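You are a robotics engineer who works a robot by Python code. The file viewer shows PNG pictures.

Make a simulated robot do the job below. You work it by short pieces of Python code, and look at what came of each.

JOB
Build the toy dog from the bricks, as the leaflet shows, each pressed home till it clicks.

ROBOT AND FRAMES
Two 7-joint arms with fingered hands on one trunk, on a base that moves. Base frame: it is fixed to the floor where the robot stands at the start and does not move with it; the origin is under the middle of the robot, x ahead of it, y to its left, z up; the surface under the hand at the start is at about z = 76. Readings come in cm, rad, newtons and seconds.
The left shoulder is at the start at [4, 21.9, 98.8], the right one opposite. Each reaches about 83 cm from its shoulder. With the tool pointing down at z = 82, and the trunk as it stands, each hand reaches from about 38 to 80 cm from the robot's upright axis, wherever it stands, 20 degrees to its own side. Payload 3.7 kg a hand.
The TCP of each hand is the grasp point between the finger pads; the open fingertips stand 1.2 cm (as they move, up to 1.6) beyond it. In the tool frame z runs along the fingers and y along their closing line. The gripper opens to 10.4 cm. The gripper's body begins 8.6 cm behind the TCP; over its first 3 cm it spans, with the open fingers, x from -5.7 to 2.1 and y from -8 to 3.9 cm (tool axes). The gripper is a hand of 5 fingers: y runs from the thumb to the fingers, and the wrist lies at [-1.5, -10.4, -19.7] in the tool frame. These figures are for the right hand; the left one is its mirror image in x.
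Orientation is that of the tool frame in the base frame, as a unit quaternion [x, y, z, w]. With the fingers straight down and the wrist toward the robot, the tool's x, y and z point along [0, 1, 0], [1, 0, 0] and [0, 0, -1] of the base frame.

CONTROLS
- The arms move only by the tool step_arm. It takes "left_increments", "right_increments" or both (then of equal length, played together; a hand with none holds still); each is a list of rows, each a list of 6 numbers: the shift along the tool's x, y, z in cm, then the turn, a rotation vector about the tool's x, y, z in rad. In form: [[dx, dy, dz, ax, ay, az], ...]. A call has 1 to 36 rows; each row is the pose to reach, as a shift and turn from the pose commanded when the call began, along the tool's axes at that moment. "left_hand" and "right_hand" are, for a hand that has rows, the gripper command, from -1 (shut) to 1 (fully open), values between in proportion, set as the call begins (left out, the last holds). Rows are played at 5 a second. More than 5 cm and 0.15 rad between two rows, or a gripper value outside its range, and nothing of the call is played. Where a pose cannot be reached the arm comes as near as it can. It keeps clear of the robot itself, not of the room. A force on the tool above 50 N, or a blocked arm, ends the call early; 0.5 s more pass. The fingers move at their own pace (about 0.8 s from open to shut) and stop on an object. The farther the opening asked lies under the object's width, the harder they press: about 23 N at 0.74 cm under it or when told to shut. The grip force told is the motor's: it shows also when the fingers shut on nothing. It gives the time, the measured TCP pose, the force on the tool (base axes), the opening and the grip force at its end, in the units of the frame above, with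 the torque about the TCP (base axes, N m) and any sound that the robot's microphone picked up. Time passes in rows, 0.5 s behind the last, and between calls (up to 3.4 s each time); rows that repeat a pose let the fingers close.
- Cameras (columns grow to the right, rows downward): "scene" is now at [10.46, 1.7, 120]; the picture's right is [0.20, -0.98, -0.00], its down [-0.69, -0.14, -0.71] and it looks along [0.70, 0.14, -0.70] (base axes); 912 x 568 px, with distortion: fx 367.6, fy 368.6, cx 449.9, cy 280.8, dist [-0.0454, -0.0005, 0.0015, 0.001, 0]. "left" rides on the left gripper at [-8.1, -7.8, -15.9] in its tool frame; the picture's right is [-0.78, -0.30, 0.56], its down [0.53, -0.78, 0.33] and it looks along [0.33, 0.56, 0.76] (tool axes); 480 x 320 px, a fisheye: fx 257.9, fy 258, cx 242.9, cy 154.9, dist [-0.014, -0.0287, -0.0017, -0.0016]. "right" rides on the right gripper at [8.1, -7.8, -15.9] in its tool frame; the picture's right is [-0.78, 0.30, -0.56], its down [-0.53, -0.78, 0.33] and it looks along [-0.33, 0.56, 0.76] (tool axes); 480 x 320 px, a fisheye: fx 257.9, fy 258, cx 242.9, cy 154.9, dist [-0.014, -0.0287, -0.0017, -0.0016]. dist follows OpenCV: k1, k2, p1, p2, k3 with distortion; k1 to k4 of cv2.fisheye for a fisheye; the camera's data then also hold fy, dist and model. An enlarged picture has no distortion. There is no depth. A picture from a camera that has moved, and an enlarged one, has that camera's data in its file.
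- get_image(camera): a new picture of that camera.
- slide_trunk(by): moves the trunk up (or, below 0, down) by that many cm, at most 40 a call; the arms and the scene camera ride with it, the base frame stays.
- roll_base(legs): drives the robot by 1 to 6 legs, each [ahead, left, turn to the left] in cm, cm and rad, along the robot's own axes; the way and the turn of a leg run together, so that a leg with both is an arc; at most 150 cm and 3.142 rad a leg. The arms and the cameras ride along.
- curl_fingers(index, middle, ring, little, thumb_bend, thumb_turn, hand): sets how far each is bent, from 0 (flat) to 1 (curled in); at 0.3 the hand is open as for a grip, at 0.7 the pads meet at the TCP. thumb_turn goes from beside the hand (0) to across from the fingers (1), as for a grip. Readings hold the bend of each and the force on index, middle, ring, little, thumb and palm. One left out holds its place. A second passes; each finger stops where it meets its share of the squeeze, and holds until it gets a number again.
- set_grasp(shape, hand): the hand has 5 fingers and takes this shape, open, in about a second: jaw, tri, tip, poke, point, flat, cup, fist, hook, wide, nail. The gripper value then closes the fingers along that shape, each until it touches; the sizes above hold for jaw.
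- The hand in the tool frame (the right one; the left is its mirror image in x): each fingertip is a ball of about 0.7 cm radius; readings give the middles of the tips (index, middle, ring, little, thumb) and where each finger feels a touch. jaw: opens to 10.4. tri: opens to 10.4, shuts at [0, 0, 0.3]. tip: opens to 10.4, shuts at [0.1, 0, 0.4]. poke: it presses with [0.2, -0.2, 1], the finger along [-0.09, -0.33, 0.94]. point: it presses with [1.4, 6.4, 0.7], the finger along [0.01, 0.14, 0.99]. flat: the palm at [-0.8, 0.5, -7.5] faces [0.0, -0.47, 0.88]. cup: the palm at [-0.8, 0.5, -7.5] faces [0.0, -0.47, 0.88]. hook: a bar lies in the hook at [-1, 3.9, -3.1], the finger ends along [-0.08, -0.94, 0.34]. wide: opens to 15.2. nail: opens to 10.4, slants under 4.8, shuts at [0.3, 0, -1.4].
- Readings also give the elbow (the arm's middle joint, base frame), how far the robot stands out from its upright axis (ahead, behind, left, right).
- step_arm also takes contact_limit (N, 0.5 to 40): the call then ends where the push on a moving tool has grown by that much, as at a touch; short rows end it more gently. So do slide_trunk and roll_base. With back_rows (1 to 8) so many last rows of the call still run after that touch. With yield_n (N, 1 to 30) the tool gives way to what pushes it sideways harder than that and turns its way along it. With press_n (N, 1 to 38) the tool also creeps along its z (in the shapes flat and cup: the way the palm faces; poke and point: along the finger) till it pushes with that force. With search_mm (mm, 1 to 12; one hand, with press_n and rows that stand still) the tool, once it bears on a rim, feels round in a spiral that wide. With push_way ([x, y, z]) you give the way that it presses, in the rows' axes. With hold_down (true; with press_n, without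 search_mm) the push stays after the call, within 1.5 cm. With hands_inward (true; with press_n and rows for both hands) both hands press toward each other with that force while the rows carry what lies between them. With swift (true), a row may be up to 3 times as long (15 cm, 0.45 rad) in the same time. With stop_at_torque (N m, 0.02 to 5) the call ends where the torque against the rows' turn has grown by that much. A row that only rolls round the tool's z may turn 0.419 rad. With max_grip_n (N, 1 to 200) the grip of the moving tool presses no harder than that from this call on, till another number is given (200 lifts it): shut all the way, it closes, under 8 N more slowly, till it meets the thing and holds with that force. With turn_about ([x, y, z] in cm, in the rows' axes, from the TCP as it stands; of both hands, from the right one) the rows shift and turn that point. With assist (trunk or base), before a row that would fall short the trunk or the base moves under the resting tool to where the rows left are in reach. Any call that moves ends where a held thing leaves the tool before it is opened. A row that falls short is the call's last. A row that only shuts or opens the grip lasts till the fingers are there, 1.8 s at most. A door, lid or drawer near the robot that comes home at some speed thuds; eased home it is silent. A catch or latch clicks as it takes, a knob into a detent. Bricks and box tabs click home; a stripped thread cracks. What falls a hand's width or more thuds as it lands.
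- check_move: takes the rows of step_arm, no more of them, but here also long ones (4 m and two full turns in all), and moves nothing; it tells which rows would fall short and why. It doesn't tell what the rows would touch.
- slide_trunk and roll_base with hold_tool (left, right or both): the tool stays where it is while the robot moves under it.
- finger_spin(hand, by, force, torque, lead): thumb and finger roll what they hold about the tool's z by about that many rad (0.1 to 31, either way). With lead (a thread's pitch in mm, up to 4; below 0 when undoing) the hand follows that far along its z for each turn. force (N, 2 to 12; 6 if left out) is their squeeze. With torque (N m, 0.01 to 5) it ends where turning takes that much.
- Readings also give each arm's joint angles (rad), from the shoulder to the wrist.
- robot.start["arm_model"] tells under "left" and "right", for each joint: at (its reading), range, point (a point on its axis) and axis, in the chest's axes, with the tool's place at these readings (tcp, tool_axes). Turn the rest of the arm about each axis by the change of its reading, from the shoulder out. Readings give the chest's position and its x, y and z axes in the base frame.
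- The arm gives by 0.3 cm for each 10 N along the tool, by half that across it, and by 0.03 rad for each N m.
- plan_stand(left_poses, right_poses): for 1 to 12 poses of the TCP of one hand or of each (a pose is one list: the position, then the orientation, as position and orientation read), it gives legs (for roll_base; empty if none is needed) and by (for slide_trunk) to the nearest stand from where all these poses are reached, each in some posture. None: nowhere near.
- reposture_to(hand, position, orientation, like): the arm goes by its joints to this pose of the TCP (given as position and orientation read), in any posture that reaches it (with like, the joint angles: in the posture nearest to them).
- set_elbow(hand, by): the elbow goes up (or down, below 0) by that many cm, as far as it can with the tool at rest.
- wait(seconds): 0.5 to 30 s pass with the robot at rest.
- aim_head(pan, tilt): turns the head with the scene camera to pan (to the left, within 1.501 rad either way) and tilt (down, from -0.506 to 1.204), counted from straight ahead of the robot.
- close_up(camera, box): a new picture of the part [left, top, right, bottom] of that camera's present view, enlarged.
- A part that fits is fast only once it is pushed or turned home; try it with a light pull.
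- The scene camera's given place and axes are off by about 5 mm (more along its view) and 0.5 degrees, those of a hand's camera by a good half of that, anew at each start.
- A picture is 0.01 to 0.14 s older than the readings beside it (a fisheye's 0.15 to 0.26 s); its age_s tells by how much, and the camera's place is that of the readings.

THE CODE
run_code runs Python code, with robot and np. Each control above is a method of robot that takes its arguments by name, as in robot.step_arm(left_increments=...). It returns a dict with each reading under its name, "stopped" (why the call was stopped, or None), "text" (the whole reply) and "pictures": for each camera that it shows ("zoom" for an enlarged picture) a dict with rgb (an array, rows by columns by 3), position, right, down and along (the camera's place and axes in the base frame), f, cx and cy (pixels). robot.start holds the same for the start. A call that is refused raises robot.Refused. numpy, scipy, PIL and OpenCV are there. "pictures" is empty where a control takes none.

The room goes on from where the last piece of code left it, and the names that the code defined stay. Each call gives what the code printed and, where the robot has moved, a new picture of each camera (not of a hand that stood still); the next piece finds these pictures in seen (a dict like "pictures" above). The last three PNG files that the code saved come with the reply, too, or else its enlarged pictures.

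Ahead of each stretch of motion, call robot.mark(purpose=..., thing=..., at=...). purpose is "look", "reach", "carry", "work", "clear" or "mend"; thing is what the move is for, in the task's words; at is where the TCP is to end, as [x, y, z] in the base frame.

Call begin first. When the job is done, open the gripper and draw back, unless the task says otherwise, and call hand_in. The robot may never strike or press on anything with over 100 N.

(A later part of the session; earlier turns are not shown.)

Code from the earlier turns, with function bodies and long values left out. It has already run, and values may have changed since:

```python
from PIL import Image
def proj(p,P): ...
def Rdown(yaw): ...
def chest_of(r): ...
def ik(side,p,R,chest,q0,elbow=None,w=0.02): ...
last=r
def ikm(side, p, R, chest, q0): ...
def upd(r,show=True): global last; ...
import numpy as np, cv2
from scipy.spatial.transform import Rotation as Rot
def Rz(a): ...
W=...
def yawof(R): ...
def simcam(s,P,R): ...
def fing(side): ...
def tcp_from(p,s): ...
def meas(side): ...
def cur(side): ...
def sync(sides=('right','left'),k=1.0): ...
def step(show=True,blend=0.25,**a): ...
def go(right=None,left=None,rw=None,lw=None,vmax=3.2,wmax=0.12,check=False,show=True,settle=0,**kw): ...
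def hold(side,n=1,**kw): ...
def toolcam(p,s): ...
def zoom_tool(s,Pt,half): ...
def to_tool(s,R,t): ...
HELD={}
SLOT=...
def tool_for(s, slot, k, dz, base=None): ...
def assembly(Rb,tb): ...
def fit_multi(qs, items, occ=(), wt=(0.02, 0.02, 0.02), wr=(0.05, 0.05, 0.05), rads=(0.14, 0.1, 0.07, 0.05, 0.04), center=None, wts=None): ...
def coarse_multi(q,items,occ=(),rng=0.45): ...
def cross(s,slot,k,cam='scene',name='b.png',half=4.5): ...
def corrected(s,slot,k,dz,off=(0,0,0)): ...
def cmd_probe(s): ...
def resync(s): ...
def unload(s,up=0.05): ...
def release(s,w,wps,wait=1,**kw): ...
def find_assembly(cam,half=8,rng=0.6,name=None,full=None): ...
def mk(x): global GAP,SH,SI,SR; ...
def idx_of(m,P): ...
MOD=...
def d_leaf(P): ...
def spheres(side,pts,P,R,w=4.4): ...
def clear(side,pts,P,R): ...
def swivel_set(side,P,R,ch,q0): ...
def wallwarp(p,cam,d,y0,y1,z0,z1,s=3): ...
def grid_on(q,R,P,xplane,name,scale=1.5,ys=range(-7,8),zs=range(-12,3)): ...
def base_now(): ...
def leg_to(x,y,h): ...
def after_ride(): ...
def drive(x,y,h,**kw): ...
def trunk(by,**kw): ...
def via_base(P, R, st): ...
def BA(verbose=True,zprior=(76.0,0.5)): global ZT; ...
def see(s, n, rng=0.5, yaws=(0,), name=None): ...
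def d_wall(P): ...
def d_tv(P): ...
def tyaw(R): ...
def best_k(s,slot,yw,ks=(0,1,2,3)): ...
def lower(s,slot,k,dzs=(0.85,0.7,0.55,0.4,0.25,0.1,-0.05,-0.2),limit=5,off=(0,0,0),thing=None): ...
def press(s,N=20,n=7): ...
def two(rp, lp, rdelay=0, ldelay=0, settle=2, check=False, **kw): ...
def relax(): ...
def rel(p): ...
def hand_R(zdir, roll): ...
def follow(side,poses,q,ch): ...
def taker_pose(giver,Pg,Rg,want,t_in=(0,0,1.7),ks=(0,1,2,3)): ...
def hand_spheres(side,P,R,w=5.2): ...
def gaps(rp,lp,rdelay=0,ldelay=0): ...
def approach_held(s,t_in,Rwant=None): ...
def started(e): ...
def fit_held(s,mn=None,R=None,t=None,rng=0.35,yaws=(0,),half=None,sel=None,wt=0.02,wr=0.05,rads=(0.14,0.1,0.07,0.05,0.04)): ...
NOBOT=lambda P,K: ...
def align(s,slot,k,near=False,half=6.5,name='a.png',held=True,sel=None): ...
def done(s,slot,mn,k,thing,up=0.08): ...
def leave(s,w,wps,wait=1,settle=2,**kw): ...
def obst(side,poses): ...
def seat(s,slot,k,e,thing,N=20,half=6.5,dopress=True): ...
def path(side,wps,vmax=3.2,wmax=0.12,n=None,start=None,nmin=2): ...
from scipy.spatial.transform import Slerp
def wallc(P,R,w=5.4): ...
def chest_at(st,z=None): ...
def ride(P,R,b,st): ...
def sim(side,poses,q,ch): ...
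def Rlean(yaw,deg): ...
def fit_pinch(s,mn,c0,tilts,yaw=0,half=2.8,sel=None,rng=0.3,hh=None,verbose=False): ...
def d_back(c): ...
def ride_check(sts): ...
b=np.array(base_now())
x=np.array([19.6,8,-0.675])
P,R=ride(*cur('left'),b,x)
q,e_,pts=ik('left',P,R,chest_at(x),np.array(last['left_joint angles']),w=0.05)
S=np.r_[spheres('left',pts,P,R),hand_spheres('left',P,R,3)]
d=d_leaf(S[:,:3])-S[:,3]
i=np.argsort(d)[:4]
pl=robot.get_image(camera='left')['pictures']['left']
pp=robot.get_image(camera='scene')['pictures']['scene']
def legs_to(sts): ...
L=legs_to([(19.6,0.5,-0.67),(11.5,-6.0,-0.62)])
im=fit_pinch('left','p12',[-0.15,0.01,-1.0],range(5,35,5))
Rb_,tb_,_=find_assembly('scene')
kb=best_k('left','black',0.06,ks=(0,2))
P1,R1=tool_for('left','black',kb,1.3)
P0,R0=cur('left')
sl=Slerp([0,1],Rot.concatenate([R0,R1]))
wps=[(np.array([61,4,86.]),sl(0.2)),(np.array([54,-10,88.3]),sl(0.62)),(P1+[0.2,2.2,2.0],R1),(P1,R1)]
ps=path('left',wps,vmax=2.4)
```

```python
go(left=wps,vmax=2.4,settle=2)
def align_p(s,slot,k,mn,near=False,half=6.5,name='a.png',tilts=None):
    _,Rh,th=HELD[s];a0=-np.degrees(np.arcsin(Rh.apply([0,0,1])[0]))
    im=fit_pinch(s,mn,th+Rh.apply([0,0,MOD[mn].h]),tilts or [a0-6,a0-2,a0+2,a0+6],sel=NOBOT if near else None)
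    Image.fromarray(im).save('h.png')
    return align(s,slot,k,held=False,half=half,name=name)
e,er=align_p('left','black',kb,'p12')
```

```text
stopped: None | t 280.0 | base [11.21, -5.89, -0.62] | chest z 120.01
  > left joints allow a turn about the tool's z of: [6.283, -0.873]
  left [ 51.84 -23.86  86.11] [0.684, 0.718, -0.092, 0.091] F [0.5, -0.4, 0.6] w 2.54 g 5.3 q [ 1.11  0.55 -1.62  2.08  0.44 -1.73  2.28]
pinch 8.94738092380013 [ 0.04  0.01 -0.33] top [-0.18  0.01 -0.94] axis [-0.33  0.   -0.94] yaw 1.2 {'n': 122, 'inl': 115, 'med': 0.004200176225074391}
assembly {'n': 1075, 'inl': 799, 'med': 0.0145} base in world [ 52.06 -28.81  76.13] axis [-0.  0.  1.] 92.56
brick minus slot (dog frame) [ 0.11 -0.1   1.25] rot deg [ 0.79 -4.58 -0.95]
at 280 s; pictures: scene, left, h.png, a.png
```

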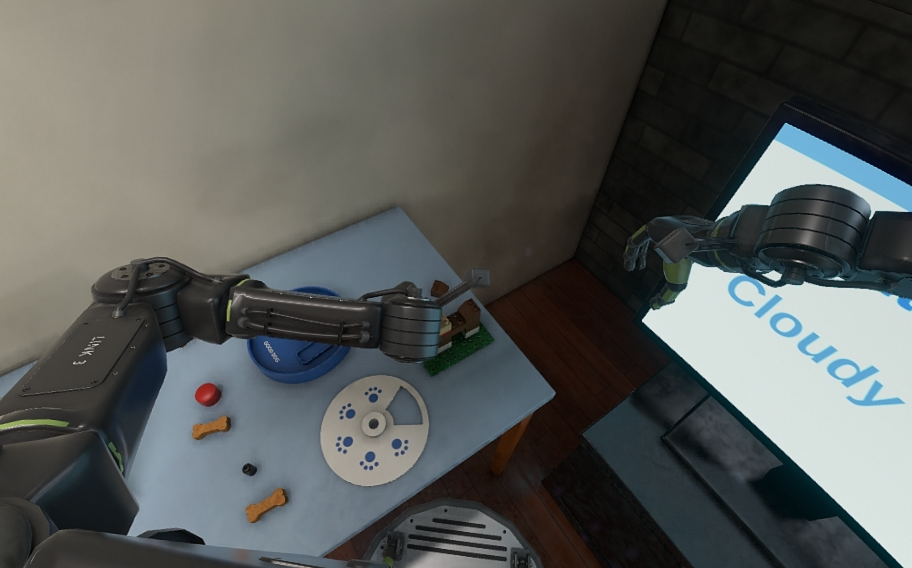

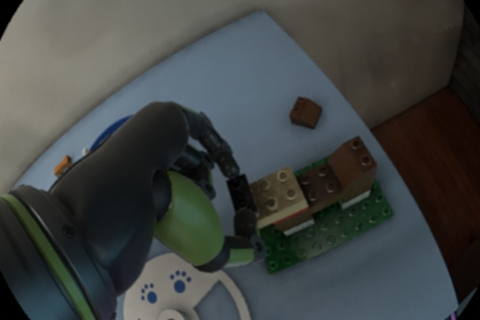

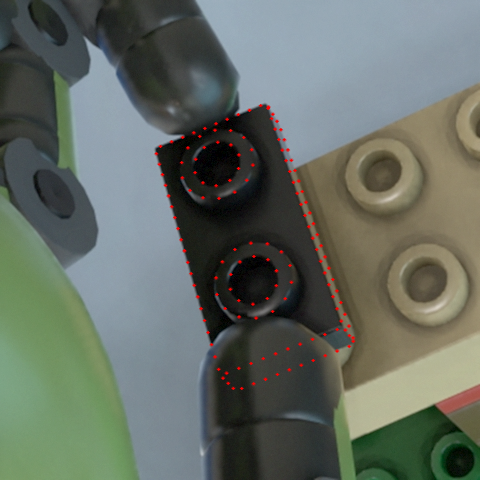

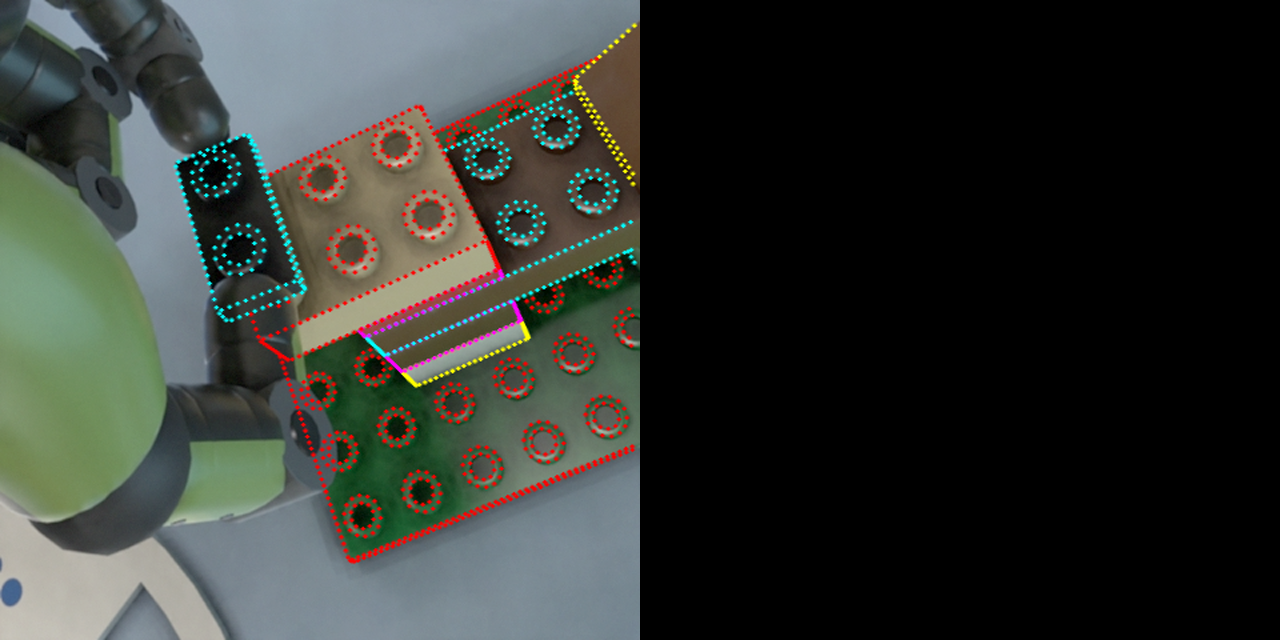

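```python
P,R=corrected('left','black',kb,0.72,off=(0.25*e[0],0.25*e[1],0));go(left=[(P,R)],settle=2)
e,er=align_p('left','black',kb,'p12')
```

```text
stopped: None | t 281.4 | base [11.21, -5.89, -0.62] | chest z 120.01
  > left joints allow a turn about the tool's z of: [6.283, -0.873]
  left [ 51.89 -24.06  85.36] [0.674, 0.719, -0.116, 0.124] F [-0.5, -1.6, -0.6] w 2.54 g 4.9 q [ 1.07  0.58 -1.64  2.1   0.34 -1.69  2.35]
pinch 25.403750194416887 [ 0.03 -0.01 -0.36] top [-0.19 -0.   -0.96] axis [-0.34  0.01 -0.94] yaw 1.3 {'n': 115, 'inl': 106, 'med': 0.003322319305279834}
assembly {'n': 1055, 'inl': 768, 'med': 0.0141} base in world [ 51.99 -28.8   76.11] axis [-0. -0.  1.] 92.52
brick minus slot (dog frame) [ 0.05 -0.11  0.73] rot deg [ 0.36 -0.44 -0.06]
at 281 s; pictures: scene, left, h.png, a.png
```

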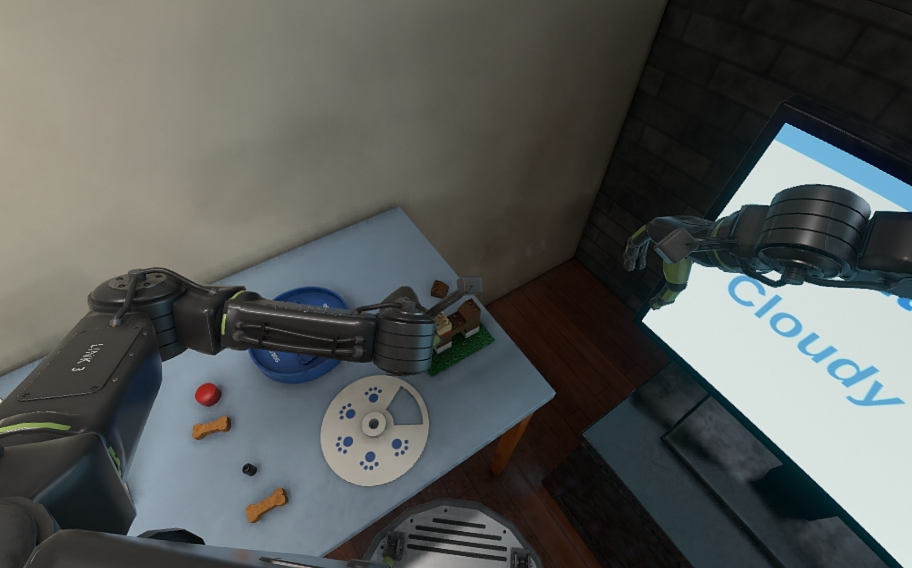

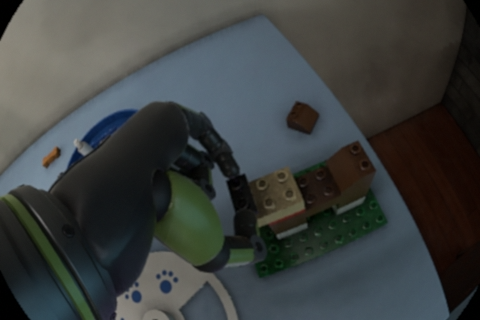

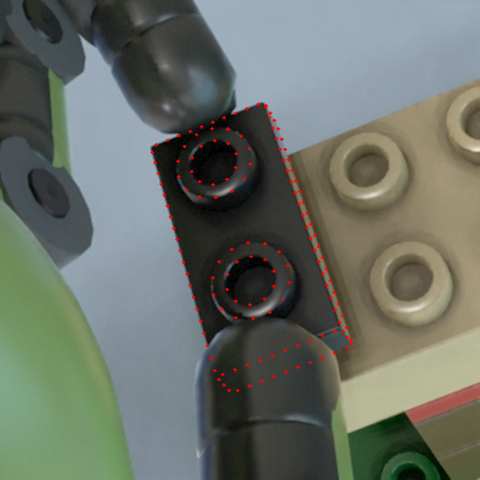

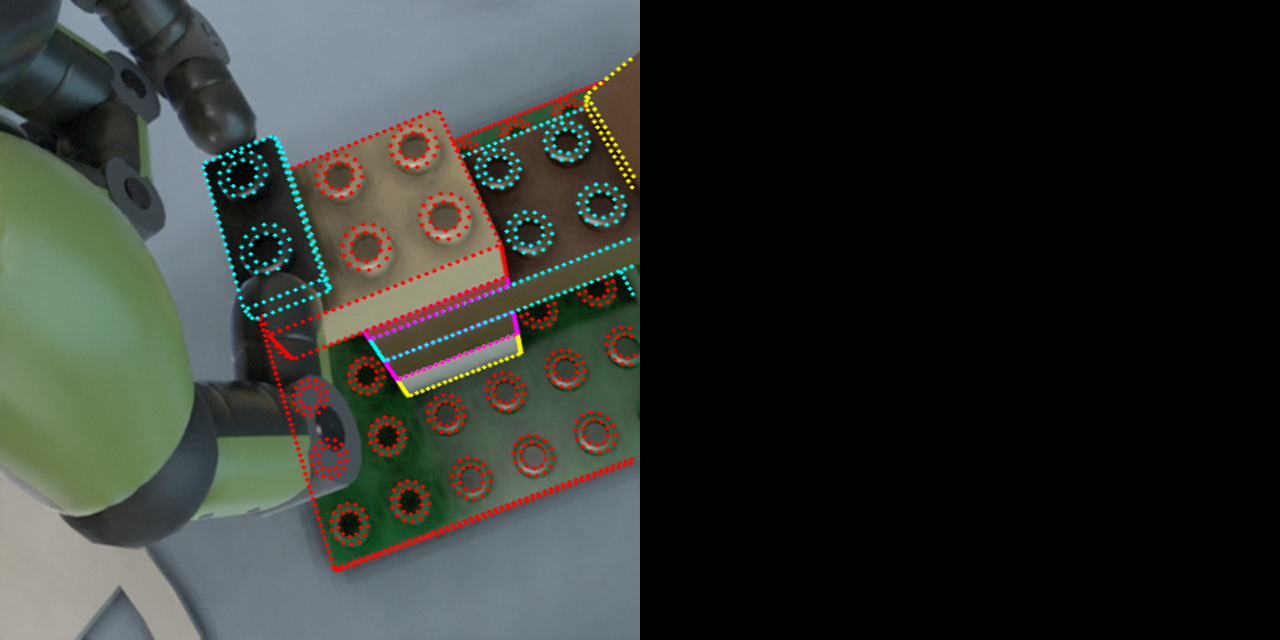

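```python
lower('left','black',kb,dzs=(0.62,0.56,0.46,0.36,0.26,0.16,0.06,-0.04),limit=2.5,off=(0.1*e[0],0.1*e[1],0),thing='black 1x2 plate')
e,er=align_p('left','black',kb,'p12',near=True)
```

```text
stopped: stopped in row 7 (left hand): the force on the tool changed by as much as was asked; the commanded pose now lies on the row's line, as far along as the tool got | t 283.4 | base [11.21, -5.89, -0.62] | chest z 120.0
  > left joints allow a turn about the tool's z of: [6.283, -0.873]
  > stopped in row 7 (left hand): the force on the tool changed by as much as was asked; the commanded pose now lies on the row's line, as far along as the tool got
  left [ 51.68 -24.1   85.05] [0.673, 0.719, -0.115, 0.128] F [-0.4, -0.6, -0.2] w 2.55 g 4.8 q [ 1.06  0.57 -1.65  2.1   0.32 -1.68  2.35]
  tips [[-0.3, 1.86, -1.3], [0.89, -0.28, -5.71], [2.46, -0.51, -6.39], [3.74, -0.57, -6.91], [-0.19, -2.28, -1.5]] forces [5.6, 0.0, 0.0, 0.0, 5.2, 0.1]
  torque [0.0, -0.01, 0.01]
pinch 13.965640868451835 [-0.01 -0.01 -0.37] top [-0.19  0.   -0.99] axis [-0.28  0.01 -0.96] yaw 1.2 {'n': 100, 'inl': 95, 'med': 0.0039495875973496256}
assembly {'n': 1060, 'inl': 763, 'med': 0.0142} base in world [ 51.97 -28.85  76.04] axis [-0.  0.  1.] 92.6
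brick minus slot (dog frame) [-0.01  0.03  0.35] rot deg [0.29 3.23 0.12]
at 283 s; pictures: scene, left, h.png, a.png
```

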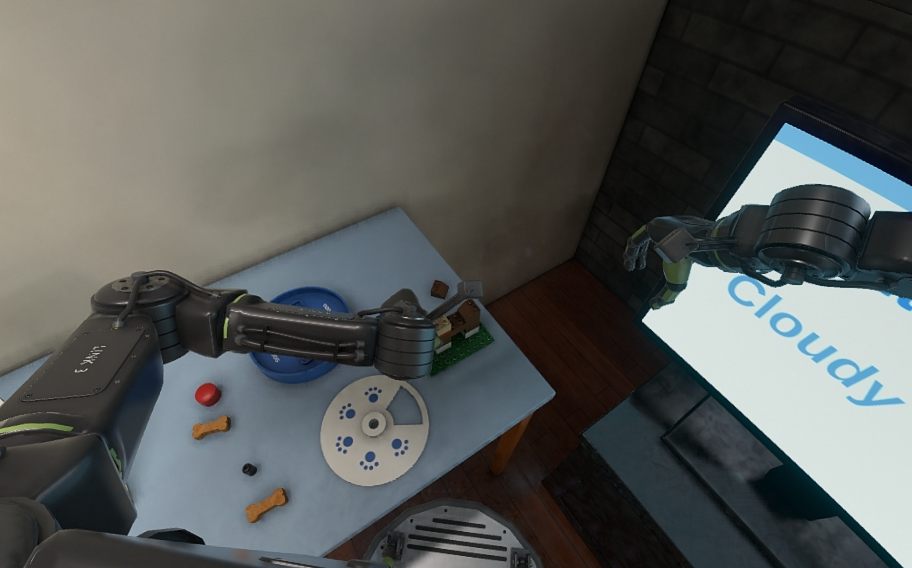

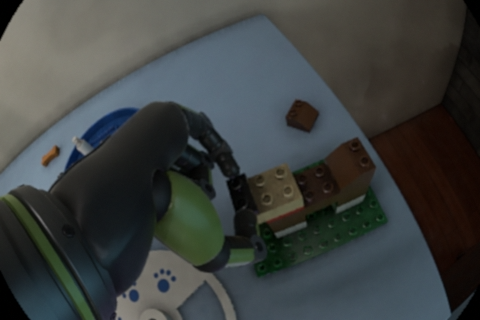

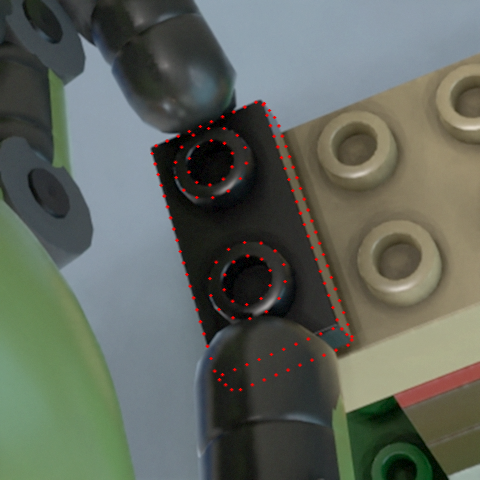

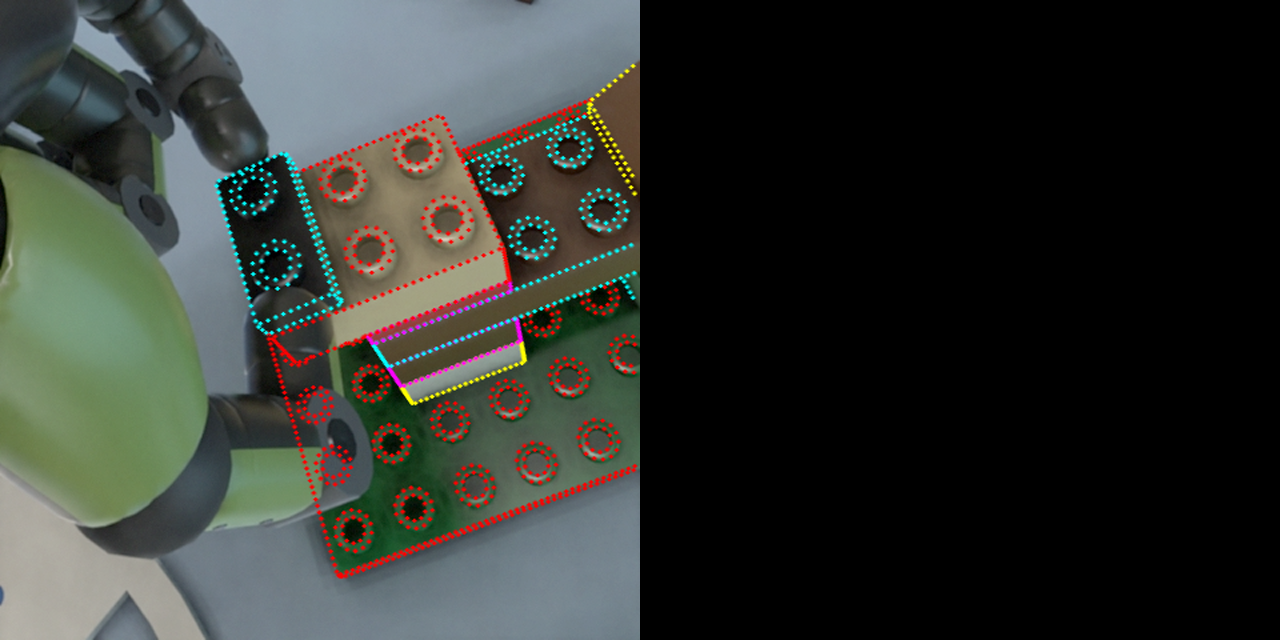

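```python
s='left';way=cur(s)[1].inv().apply([0,0,-1]).tolist()
r=hold(s,6,press_n=7,push_way=way,max_grip_n=8,left_hand=-1);fing(s);print('  mean',last[s+'_mean force'],'torque',last[s+'_torque'])
e,er=align_p('left','black',kb,'p12',near=True)
```

```text
stopped: None | t 284.9 | base [11.21, -5.89, -0.62] | chest z 119.92
  > left joints allow a turn about the tool's z of: [6.283, -0.873]
  left [ 51.9  -24.07  84.62] [0.673, 0.719, -0.115, 0.129] F [-0.8, 0.1, 7.0] w 2.55 g 8.1 q [ 1.06  0.57 -1.65  2.09  0.31 -1.67  2.35]
  tips [[-0.28, 1.86, -1.42], [0.87, -0.3, -5.73], [2.51, -0.43, -6.49], [3.66, -0.51, -6.96], [-0.21, -2.33, -1.43]] forces [9.8, 0.0, 0.0, 0.2, 11.0, 0.0]
  mean [0.26, 0.31, 4.86] torque [0.04, 0.05, -0.03]
pinch 22.504911761238 [ 0.02 -0.03 -0.41] top [-0.18 -0.06 -1.01] axis [-0.31 -0.04 -0.95] yaw 0.5 {'n': 94, 'inl': 91, 'med': 0.003248325463572987}
assembly {'n': 1088, 'inl': 787, 'med': 0.0143} base in world [ 52.12 -28.71  75.92] axis [-0.  0.  1.] 92.72
brick minus slot (dog frame) [-0.01  0.02  0.16] rot deg [-2.93  1.79  0.72]
at 285 s; pictures: scene, h.png, a.png
```

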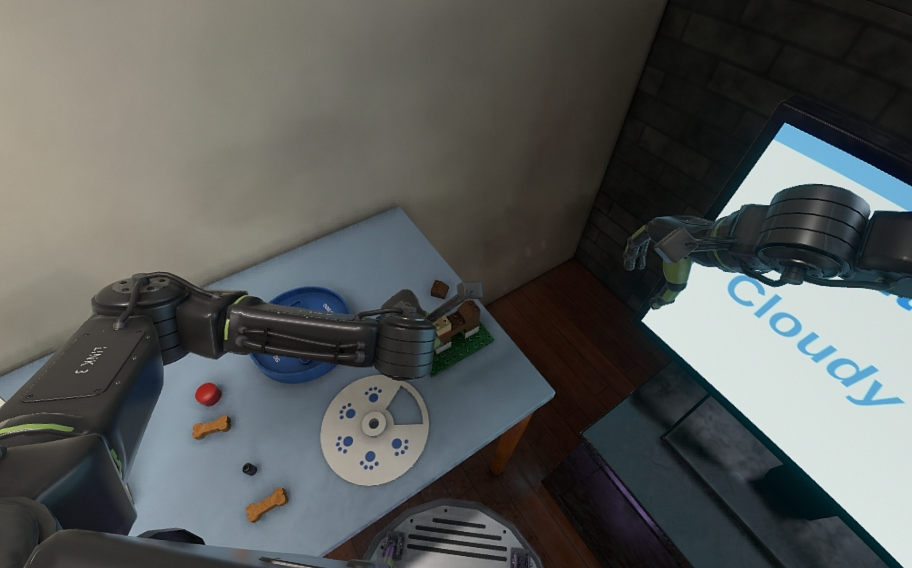

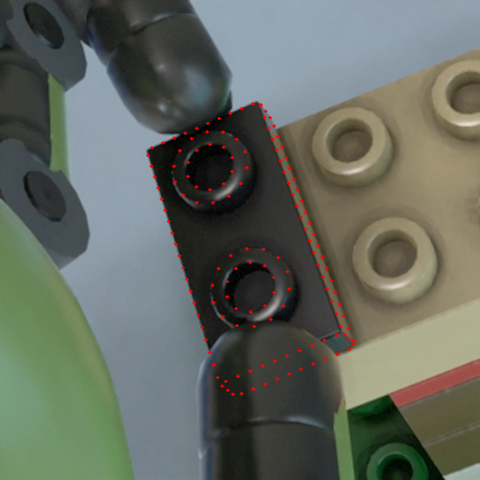

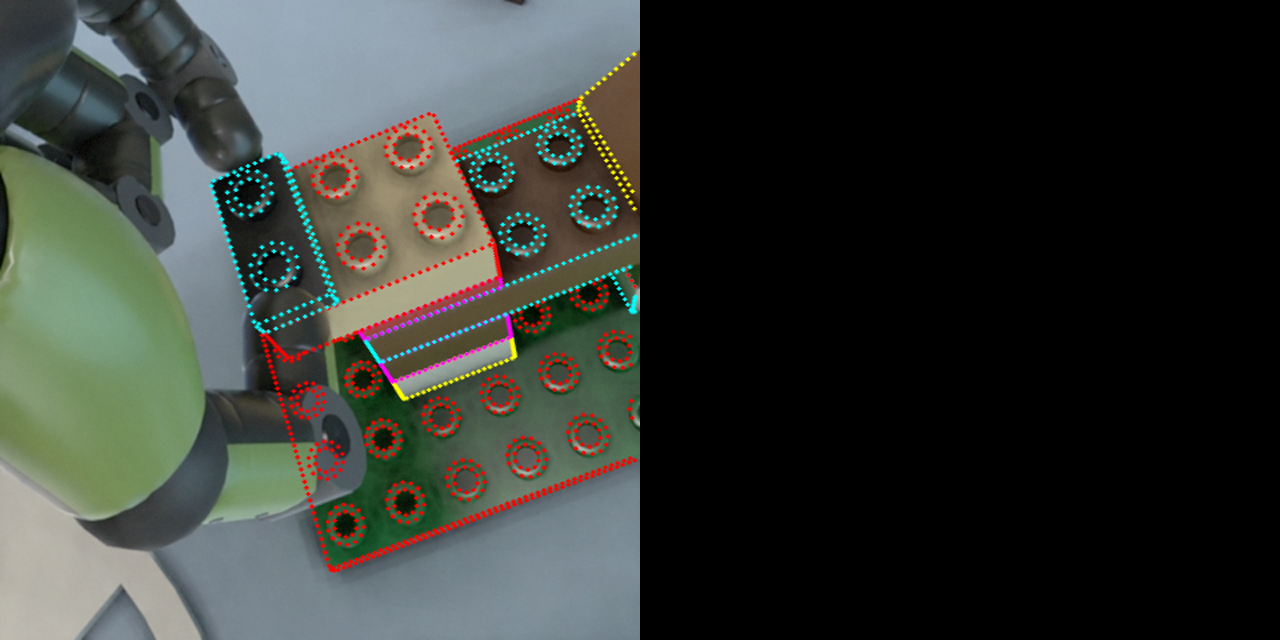

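```python
way=cur(s)[1].inv().apply([0,0,-1]).tolist()
r=hold(s,6,press_n=11,push_way=way,max_grip_n=11,left_hand=-1);fing(s);print('  mean',last[s+'_mean force'],'torque',last[s+'_torque'])
e,er=align_p('left','black',kb,'p12',near=True)
```

```text
stopped: None | t 286.2 | base [11.21, -5.89, -0.62] | chest z 119.92
  > left joints allow a turn about the tool's z of: [6.283, -1.047]
  > heard: click
  left [ 51.79 -24.19  84.6 ] [0.673, 0.719, -0.115, 0.13] F [-1.4, 1.3, 10.6] w 2.64 g 10.5 q [ 1.05  0.57 -1.65  2.08  0.3  -1.67  2.36]
  tips [[-0.28, 1.86, -1.42], [0.87, -0.3, -5.73], [2.51, -0.43, -6.49], [3.66, -0.51, -6.96], [-0.16, -2.25, -1.47]] forces [12.5, 0.0, 0.1, 0.0, 15.5, 0.1]
  mean [-1.22, 0.98, 9.19] torque [0.03, 0.09, 0.04]
pinch 16.01098119001716 [-0.    0.01 -0.45] top [-0.23  0.02 -1.05] axis [-0.35  0.01 -0.94] yaw 1.3 {'n': 100, 'inl': 95, 'med': 0.0028369198322238005}
assembly {'n': 1045, 'inl': 754, 'med': 0.0142} base in world [ 52.07 -28.83  76.1 ] axis [-0.01  0.    1.  ] 92.6
brick minus slot (dog frame) [-0.01  0.02  0.01] rot deg [ 0.26 -0.76  0.08]
at 286 s; pictures: scene, h.png, a.png
```

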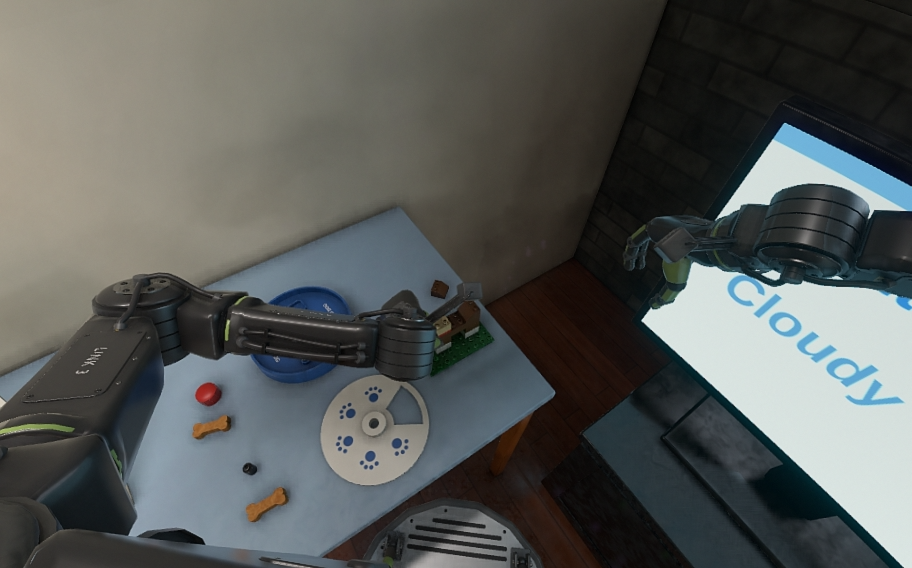

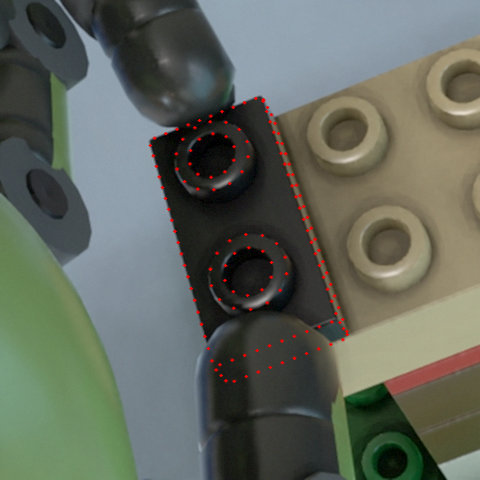

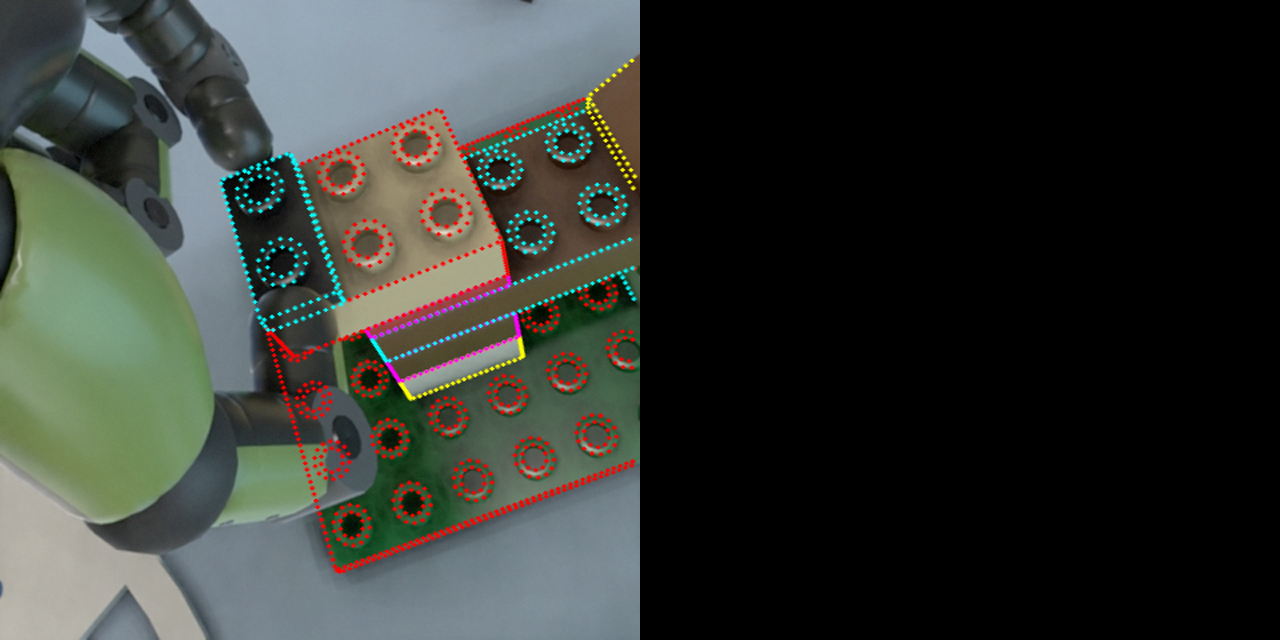

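```python
m=MOD['slope'];print(m.a,m.b,m.h)
Rs_,ts_=W['slopeB'][1:]
Rp=Rdown(yawof(Rs_)+np.pi/2);print(np.degrees(tyaw(Rp)))
Pg=ts_+Rs_.apply([-0.3,0,1.3])
P0,R0=cur('left');sl=Slerp([0,1],Rot.concatenate([R0,Rp]))
w1=[(P0+[0,0.8,2.5],R0),(P0+[4,0,6.5],sl(0.45))]
w2=[(Pg+[-0.8,0.8,8],Rp),(Pg+[0,0,3.6],Rp),(Pg,Rp)]
q=np.array(last['left_joint angles']);ch=chest_of(last)
ps=path('left',w1+w2);q,o,el=sim('left',ps,q,ch);print(o,el,q.round(2),obst('left',ps),gaps([cur('right')],ps).min())
Rb,tb=W['base'][1:]
Rh_=Rp.inv()*Rs_;th_=Rp.inv().apply(ts_-Pg);print(th_)
Rt=Rb*Rh_.inv();Pt=tb+Rb.apply(SLOT['head'])-Rt.apply(th_);print(Pt,np.degrees(tyaw(Rt)))
def yawpath(y0,y1,f): return Rdown(y0+(y1-y0)*f)
y0=tyaw(Rp);y1=tyaw(Rt);y1=y1 if y1<0 else y1-2*np.pi
w3=[(Pg+[0,0,4],Rp),(Pg+[-1,1,11],yawpath(y0,y1,0.3)),(Pt+[3,-2,5],yawpath(y0,y1,0.7)),(Pt+[0,0,2.5],Rt),(Pt,Rt)]
ps=path('left',w3,start=(Pg,Rp));q2,o,el=sim('left',ps,q,ch);print(len(ps),o,el,q2.round(2),gaps([cur('right')],ps).min())
print(ikm('left',Pt,Rt,ch,q2)[:3])
```

```text
1.57 1.57 1.92
-45.34892746162279
{'spindle': 16.7, 'leaf': 19.2, 'wall': 23.7, 'tv': 33.7, 'margin': 0.31, 'err': 0.0, 'dq': np.float64(0.16)} [ 56.   3. 109.] [ 1.19  0.43 -1.74  1.32  0.65 -0.81  1.17] {'spindle': 16.7, 'leaf': 19.2, 'wall': 23.9, 'tv': 33.9, 'table': 3.8, 'dog': 3.6} 15.1
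[-0.3  0.   1.3]
[ 52.1  -26.66  86.29] -177.5993282690729
23 {'spindle': 17.7, 'leaf': 23.1, 'wall': 23.6, 'tv': 33.7, 'margin': 0.49, 'err': 0.0, 'dq': np.float64(0.24)} [ 56.   0. 111.] [ 1.28  0.37 -1.53  1.15  1.99 -1.5  -1.76] 19.6
(array([ 1.28,  0.37, -1.53,  1.15,  1.99, -1.5 , -1.76]), np.float64(2.3410760261957504e-11), np.float64(0.5067860432432121))
at 286 s; pictures: none, as the robot has not moved
```

```python
done('left','black','p12',kb,'black 1x2 plate')
P0,R0=cur('left');sl=Slerp([0,1],Rot.concatenate([R0,Rp]))
leave('left',4.6,[(P0+[0,0.8,2.5],R0),(P0+[4,0,6.5],sl(0.45))],wait=2,settle=0)
robot.mark(purpose='reach',thing='brown slope (head)',at=Pg.tolist())
r=upd(robot.set_grasp(shape='tri',hand='left'))
Pa=Pg+[0,0,3.8]
wps=[(Pg+[-1.2,0.8,10],Rp),(Pa,Rp)]
ps=path('left',wps);print(obst('left',ps+[(Pg,Rp)]))
Rb,tb=W['base'][1:];top=10
def dogc(ps,w):
    o=99
    for P,R in ps:
        S=hand_spheres('left',P,R,w)[:-1];l=Rb.inv().apply(S[:,:3]-tb);o=min(o,(np.linalg.norm(l-np.clip(l,[-5.6,-1.6,0],[5.6,1.6,10]),axis=1)-S[:,3]).min())
    return round(o,1)
print(dogc(ps[:3],10),dogc(ps+[(Pg,Rp)],5.4))
go(left=wps,lw=5.2,settle=2,max_grip_n=200)
Rw,tw=see('left','slopeB',name='a.png')
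```

```text
stopped: None | t 286.9 | base [11.21, -5.89, -0.62] | chest z 119.91
  > left joints allow a turn about the tool's z of: [6.283, -0.873]
  left [ 51.94 -24.18  84.73] [0.674, 0.719, -0.114, 0.127] F [0.9, 0.7, 0.5] w 2.58 g 10.5 q [ 1.05  0.57 -1.64  2.09  0.31 -1.68  2.35]
stopped: None | t 289.6 | base [11.21, -5.89, -0.62] | chest z 120.13
  > left joints allow a turn about the tool's z of: [1.222, -1.396]
  left [ 55.86 -24.24  91.24] [0.809, 0.58, -0.063, 0.075] F [0.1, 0.0, -0.2] w 4.41 g 0.2 q [ 1.27  0.72 -1.59  2.12  0.54 -1.46  1.84]
stopped: None | t 290.5 | base [11.21, -5.89, -0.62] | chest z 120.13
  right [ 34.67 -50.78  99.95] [0.835, 0.55, 0.0, 0.0] F [-0.4, 0.2, -0.9] w 5.36 g 0.0 q [ 2.07  1.11 -2.17  2.19 -2.04  0.92 -2.1 ]
  left [ 55.84 -24.22  91.22] [0.808, 0.581, -0.063, 0.073] F [0.2, 0.1, -0.6] w 9.48 g 0.1 q [ 1.27  0.72 -1.59  2.12  0.54 -1.46  1.84]
{'spindle': 16.6, 'leaf': 19.8, 'wall': 23.9, 'tv': 33.9, 'table': 3.8, 'dog': 3.8}
2.9 3.7
stopped: None | t 292.9 | base [11.21, -5.89, -0.62] | chest z 120.02
  > left joints allow a turn about the tool's z of: [0.524, -1.745]
  left [ 63.42 -32.42  80.93] [0.925, 0.38, -0.001, 0.0] F [0.4, -0.4, 0.0] w 5.07 g 0.1 q [ 1.24  0.48 -1.71  1.43  0.69 -0.89  1.16]
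see slopeB [ 63.42 -32.72  76.15] d [ 0.05 -0.11  0.07] -135.2 {'n': 201, 'inl': 166, 'med': 0.010957117082865647}
at 293 s; pictures: scene, left, a.png
```

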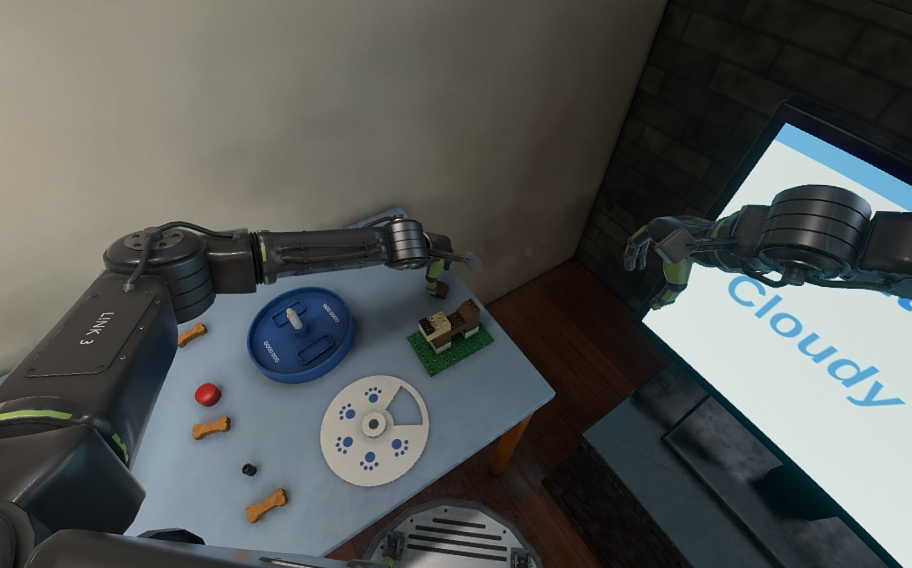

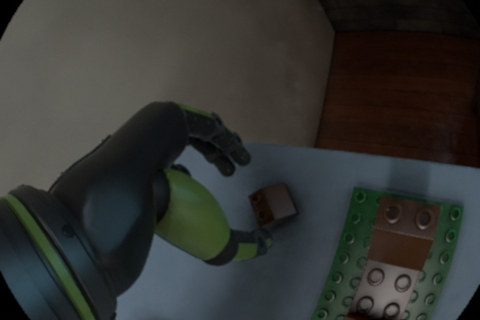

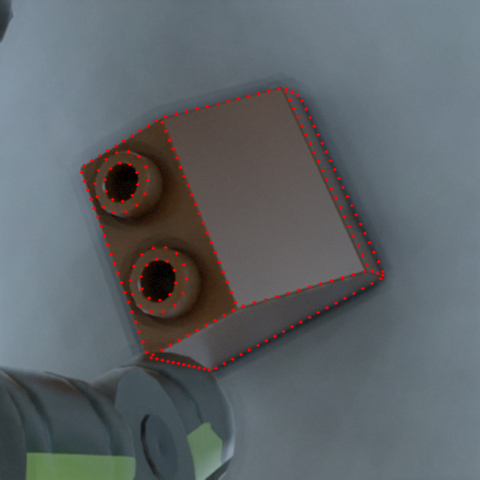

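```python
Rp=Rdown(yawof(Rw)+np.pi/2);Pg=tw+Rw.apply([-0.3,0,0]);Pg[2]=76.1+1.32
go(left=[(Pg+[0,0,2.2],Rp),(Pg,Rp)],vmax=1.0,settle=1,contact_limit=4)
Rw2,tw2=see('left','slopeB',name='a.png');Rh,th=to_tool('left',Rw2,tw2);print(th)
if abs(th[0]+0.3)<0.25 and abs(th[1])<0.4 and 1.05<th[2]<1.6 and not last['stopped']:
    hold('left',5,left_hand=-1);fing('left')
    im=fit_held('left','slope',Rh,np.array([th[0],0.05,th[2]]),rng=0.4);Image.fromarray(im).save('b.png')
```

```text
stopped: None | t 294.9 | base [11.21, -5.89, -0.62] | chest z 120.17
  > left joints allow a turn about the tool's z of: [0.349, -1.571]
  left [ 63.61 -32.69  77.46] [0.925, 0.381, -0.001, 0.0] F [0.4, 0.2, -0.7] w 5.07 g 0.0 q [ 1.19  0.43 -1.73  1.33  0.65 -0.82  1.17]
see slopeB [ 63.42 -32.6   75.93] d [ 0.05  0.02 -0.15] -134.8 {'n': 205, 'inl': 170, 'med': 0.01126700957396888}
[-0.18 -0.12  1.5 ]
stopped: None | t 297.1 | base [11.21, -5.89, -0.62] | chest z 120.17
  > left joints allow a turn about the tool's z of: [0.349, -1.571]
  left [ 63.62 -32.67  77.5 ] [0.925, 0.381, -0.001, 0.0] F [1.1, 0.0, 1.0] w 2.42 g 23.6 q [ 1.19  0.43 -1.73  1.33  0.64 -0.82  1.18]
  tips [[-0.85, 1.98, 0.41], [0.83, 1.9, 0.45], [2.38, -0.6, -6.32], [3.57, -0.78, -6.86], [0.0, -2.09, 0.33]] forces [10.8, 11.3, 0.1, 0.0, 22.1, 0.0]
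held slope [-0.1   0.18  1.5 ] axis [-0.    0.01 -1.  ] yaw 177.4 {'n': 175, 'inl': 165, 'med': 0.008067350061108099}
at 297 s; pictures: scene, left, a.png, b.png
```

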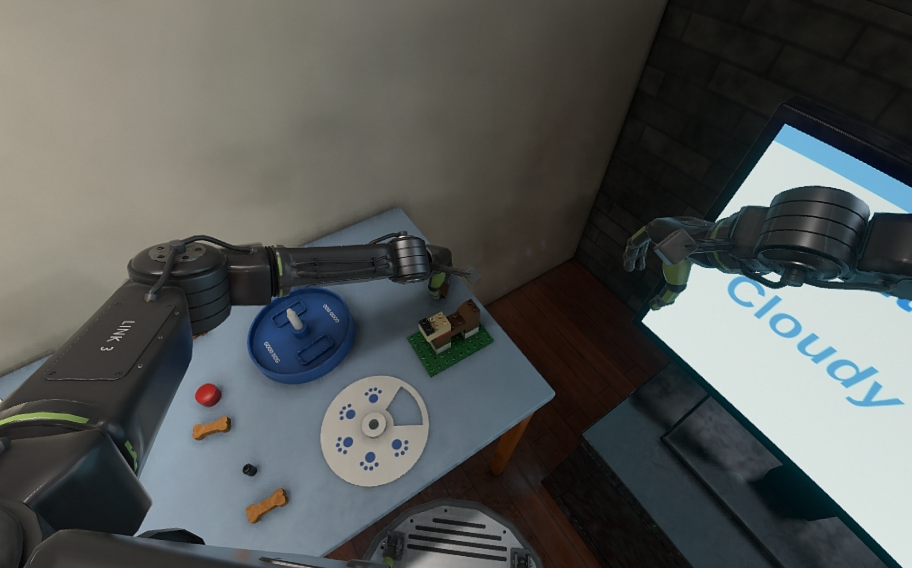

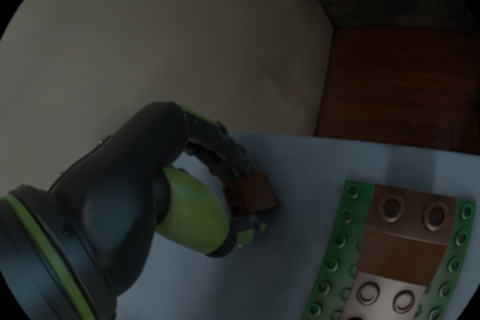

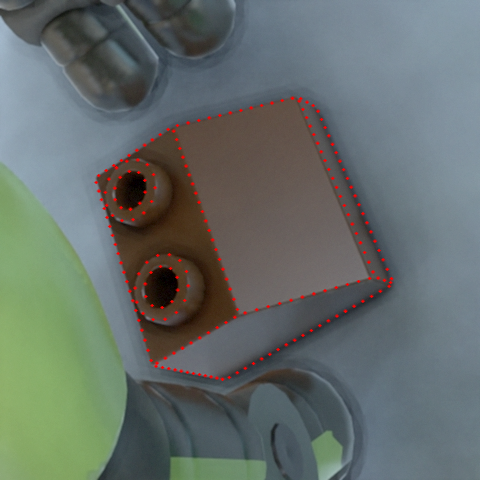

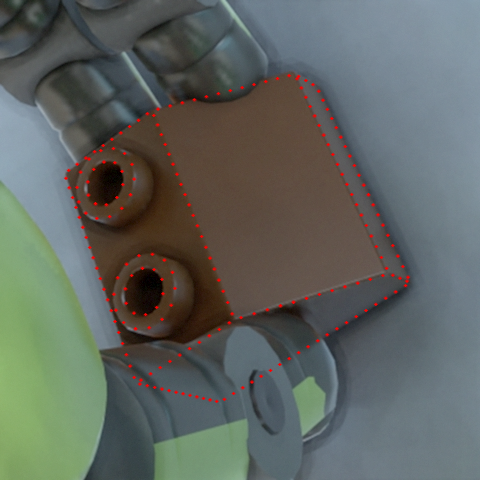

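```python
Pt,Rt=tool_for('left','head',0,0)
robot.mark(purpose='carry',thing='brown slope (head)',at=Pt.tolist())
P0,R0=cur('left');go(left=[(P0+[0,0,3.5],R0)],vmax=1.3);fing('left')
im=fit_held('left',rng=0.3);Image.fromarray(im).save('b.png')
P1,R1=tool_for('left','head',0,1.5);P0,R0=cur('left')
y0=tyaw(R0);y1=tyaw(R1);y1=y1 if y1<0 else y1-2*np.pi
wps=[(P0+[-0.6,0.8,7],yawpath(y0,y1,0.3)),(P1+[4,-2,3.5],yawpath(y0,y1,0.72)),(P1+[0.2,-0.1,1.2],R1),(P1,R1)]
ps=path('left',wps);print(len(ps),obst('left',ps),dogc(ps[:-4],3.2),gaps([cur('right')],ps).min());r=go(left=wps,check=True)
```

```text
stopped: None | t 298.4 | base [11.21, -5.89, -0.62] | chest z 120.17
  > left joints allow a turn about the tool's z of: [0.524, -1.745]
  left [ 63.79 -32.48  81.05] [0.925, 0.381, 0.0, 0.001] F [0.4, 0.7, 0.5] w 2.42 g 22.9 q [ 1.24  0.47 -1.7   1.42  0.69 -0.89  1.15]
  tips [[-0.85, 1.98, 0.41], [0.83, 1.9, 0.45], [2.44, -0.44, -6.61], [3.69, -0.55, -7.08], [0.0, -2.09, 0.33]] forces [10.6, 11.7, 0.1, 0.0, 22.3, 0.0]
held slope [-0.12  0.15  1.45] axis [ 0.01  0.   -1.  ] yaw 178.1 {'n': 187, 'inl': 175, 'med': 0.005534481734273553}
22 {'spindle': 19.0, 'leaf': 23.4, 'wall': 22.8, 'tv': 34.5, 'table': 8.1, 'dog': 3.6} 3.8 19.8
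22 rows; ['every row is in reach']
at 298 s; pictures: scene, left, b.png
```

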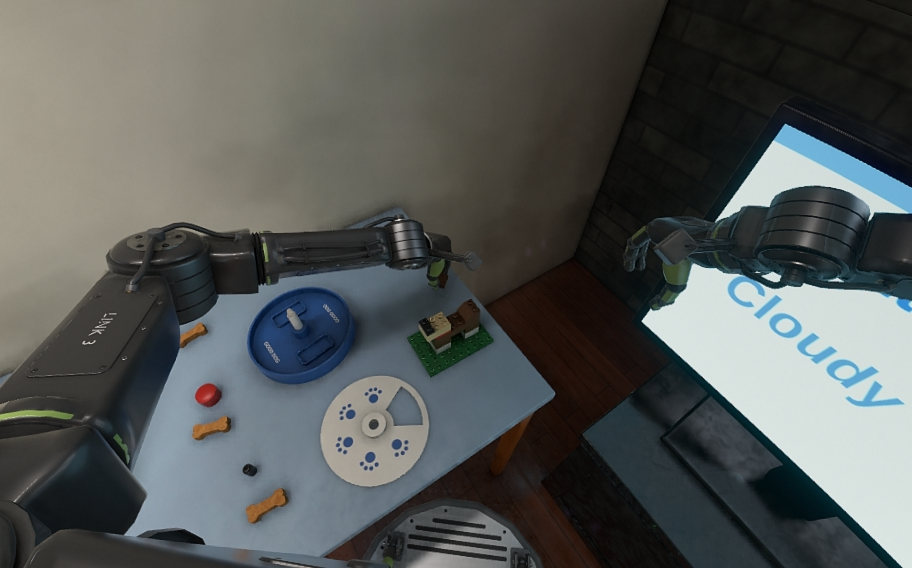

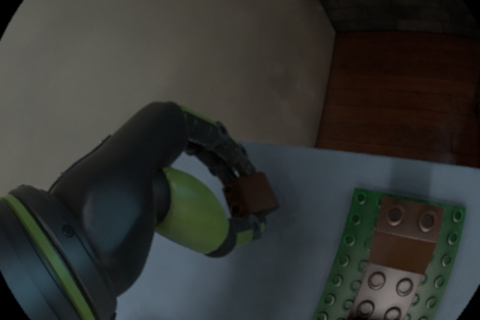

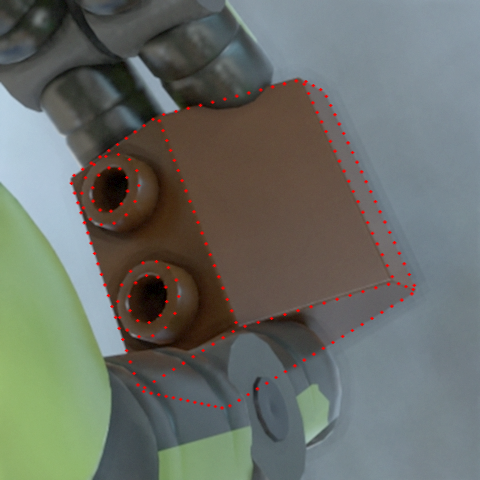

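```python
P1,R1=tool_for('left','head',0,1.8)
wps=[(P0+[-0.6,0.8,7],yawpath(y0,y1,0.3)),(P1+[4,-2,3.2],yawpath(y0,y1,0.72)),(P1+[0.2,-0.1,1.0],R1),(P1,R1)]
go(left=wps,settle=2)
e,er=align('left','head',0)
```

```text
stopped: None | t 303.3 | base [11.21, -5.89, -0.62] | chest z 120.06
  > left joints allow a turn about the tool's z of: [1.571, -4.189]
  left [ 52.2  -26.49  88.39] [0.712, -0.702, 0.002, 0.002] F [0.1, 0.5, 0.3] w 2.32 g 22.7 q [ 1.33  0.39 -1.55  1.2   2.03 -1.51 -1.75]
held slope [-0.09  0.16  1.5 ] axis [ 0.03  0.01 -1.  ] yaw 179.2 {'n': 179, 'inl': 163, 'med': 0.009981204749716492}
assembly {'n': 1730, 'inl': 1377, 'med': 0.0118} base in world [ 51.65 -28.9   76.01] axis [0.01 0.   1.  ] 92.23
brick minus slot (dog frame) [ 0.01 -0.36  1.88] rot deg [-0.68 -1.18 -0.72]
at 303 s; pictures: scene, left, a.png
```

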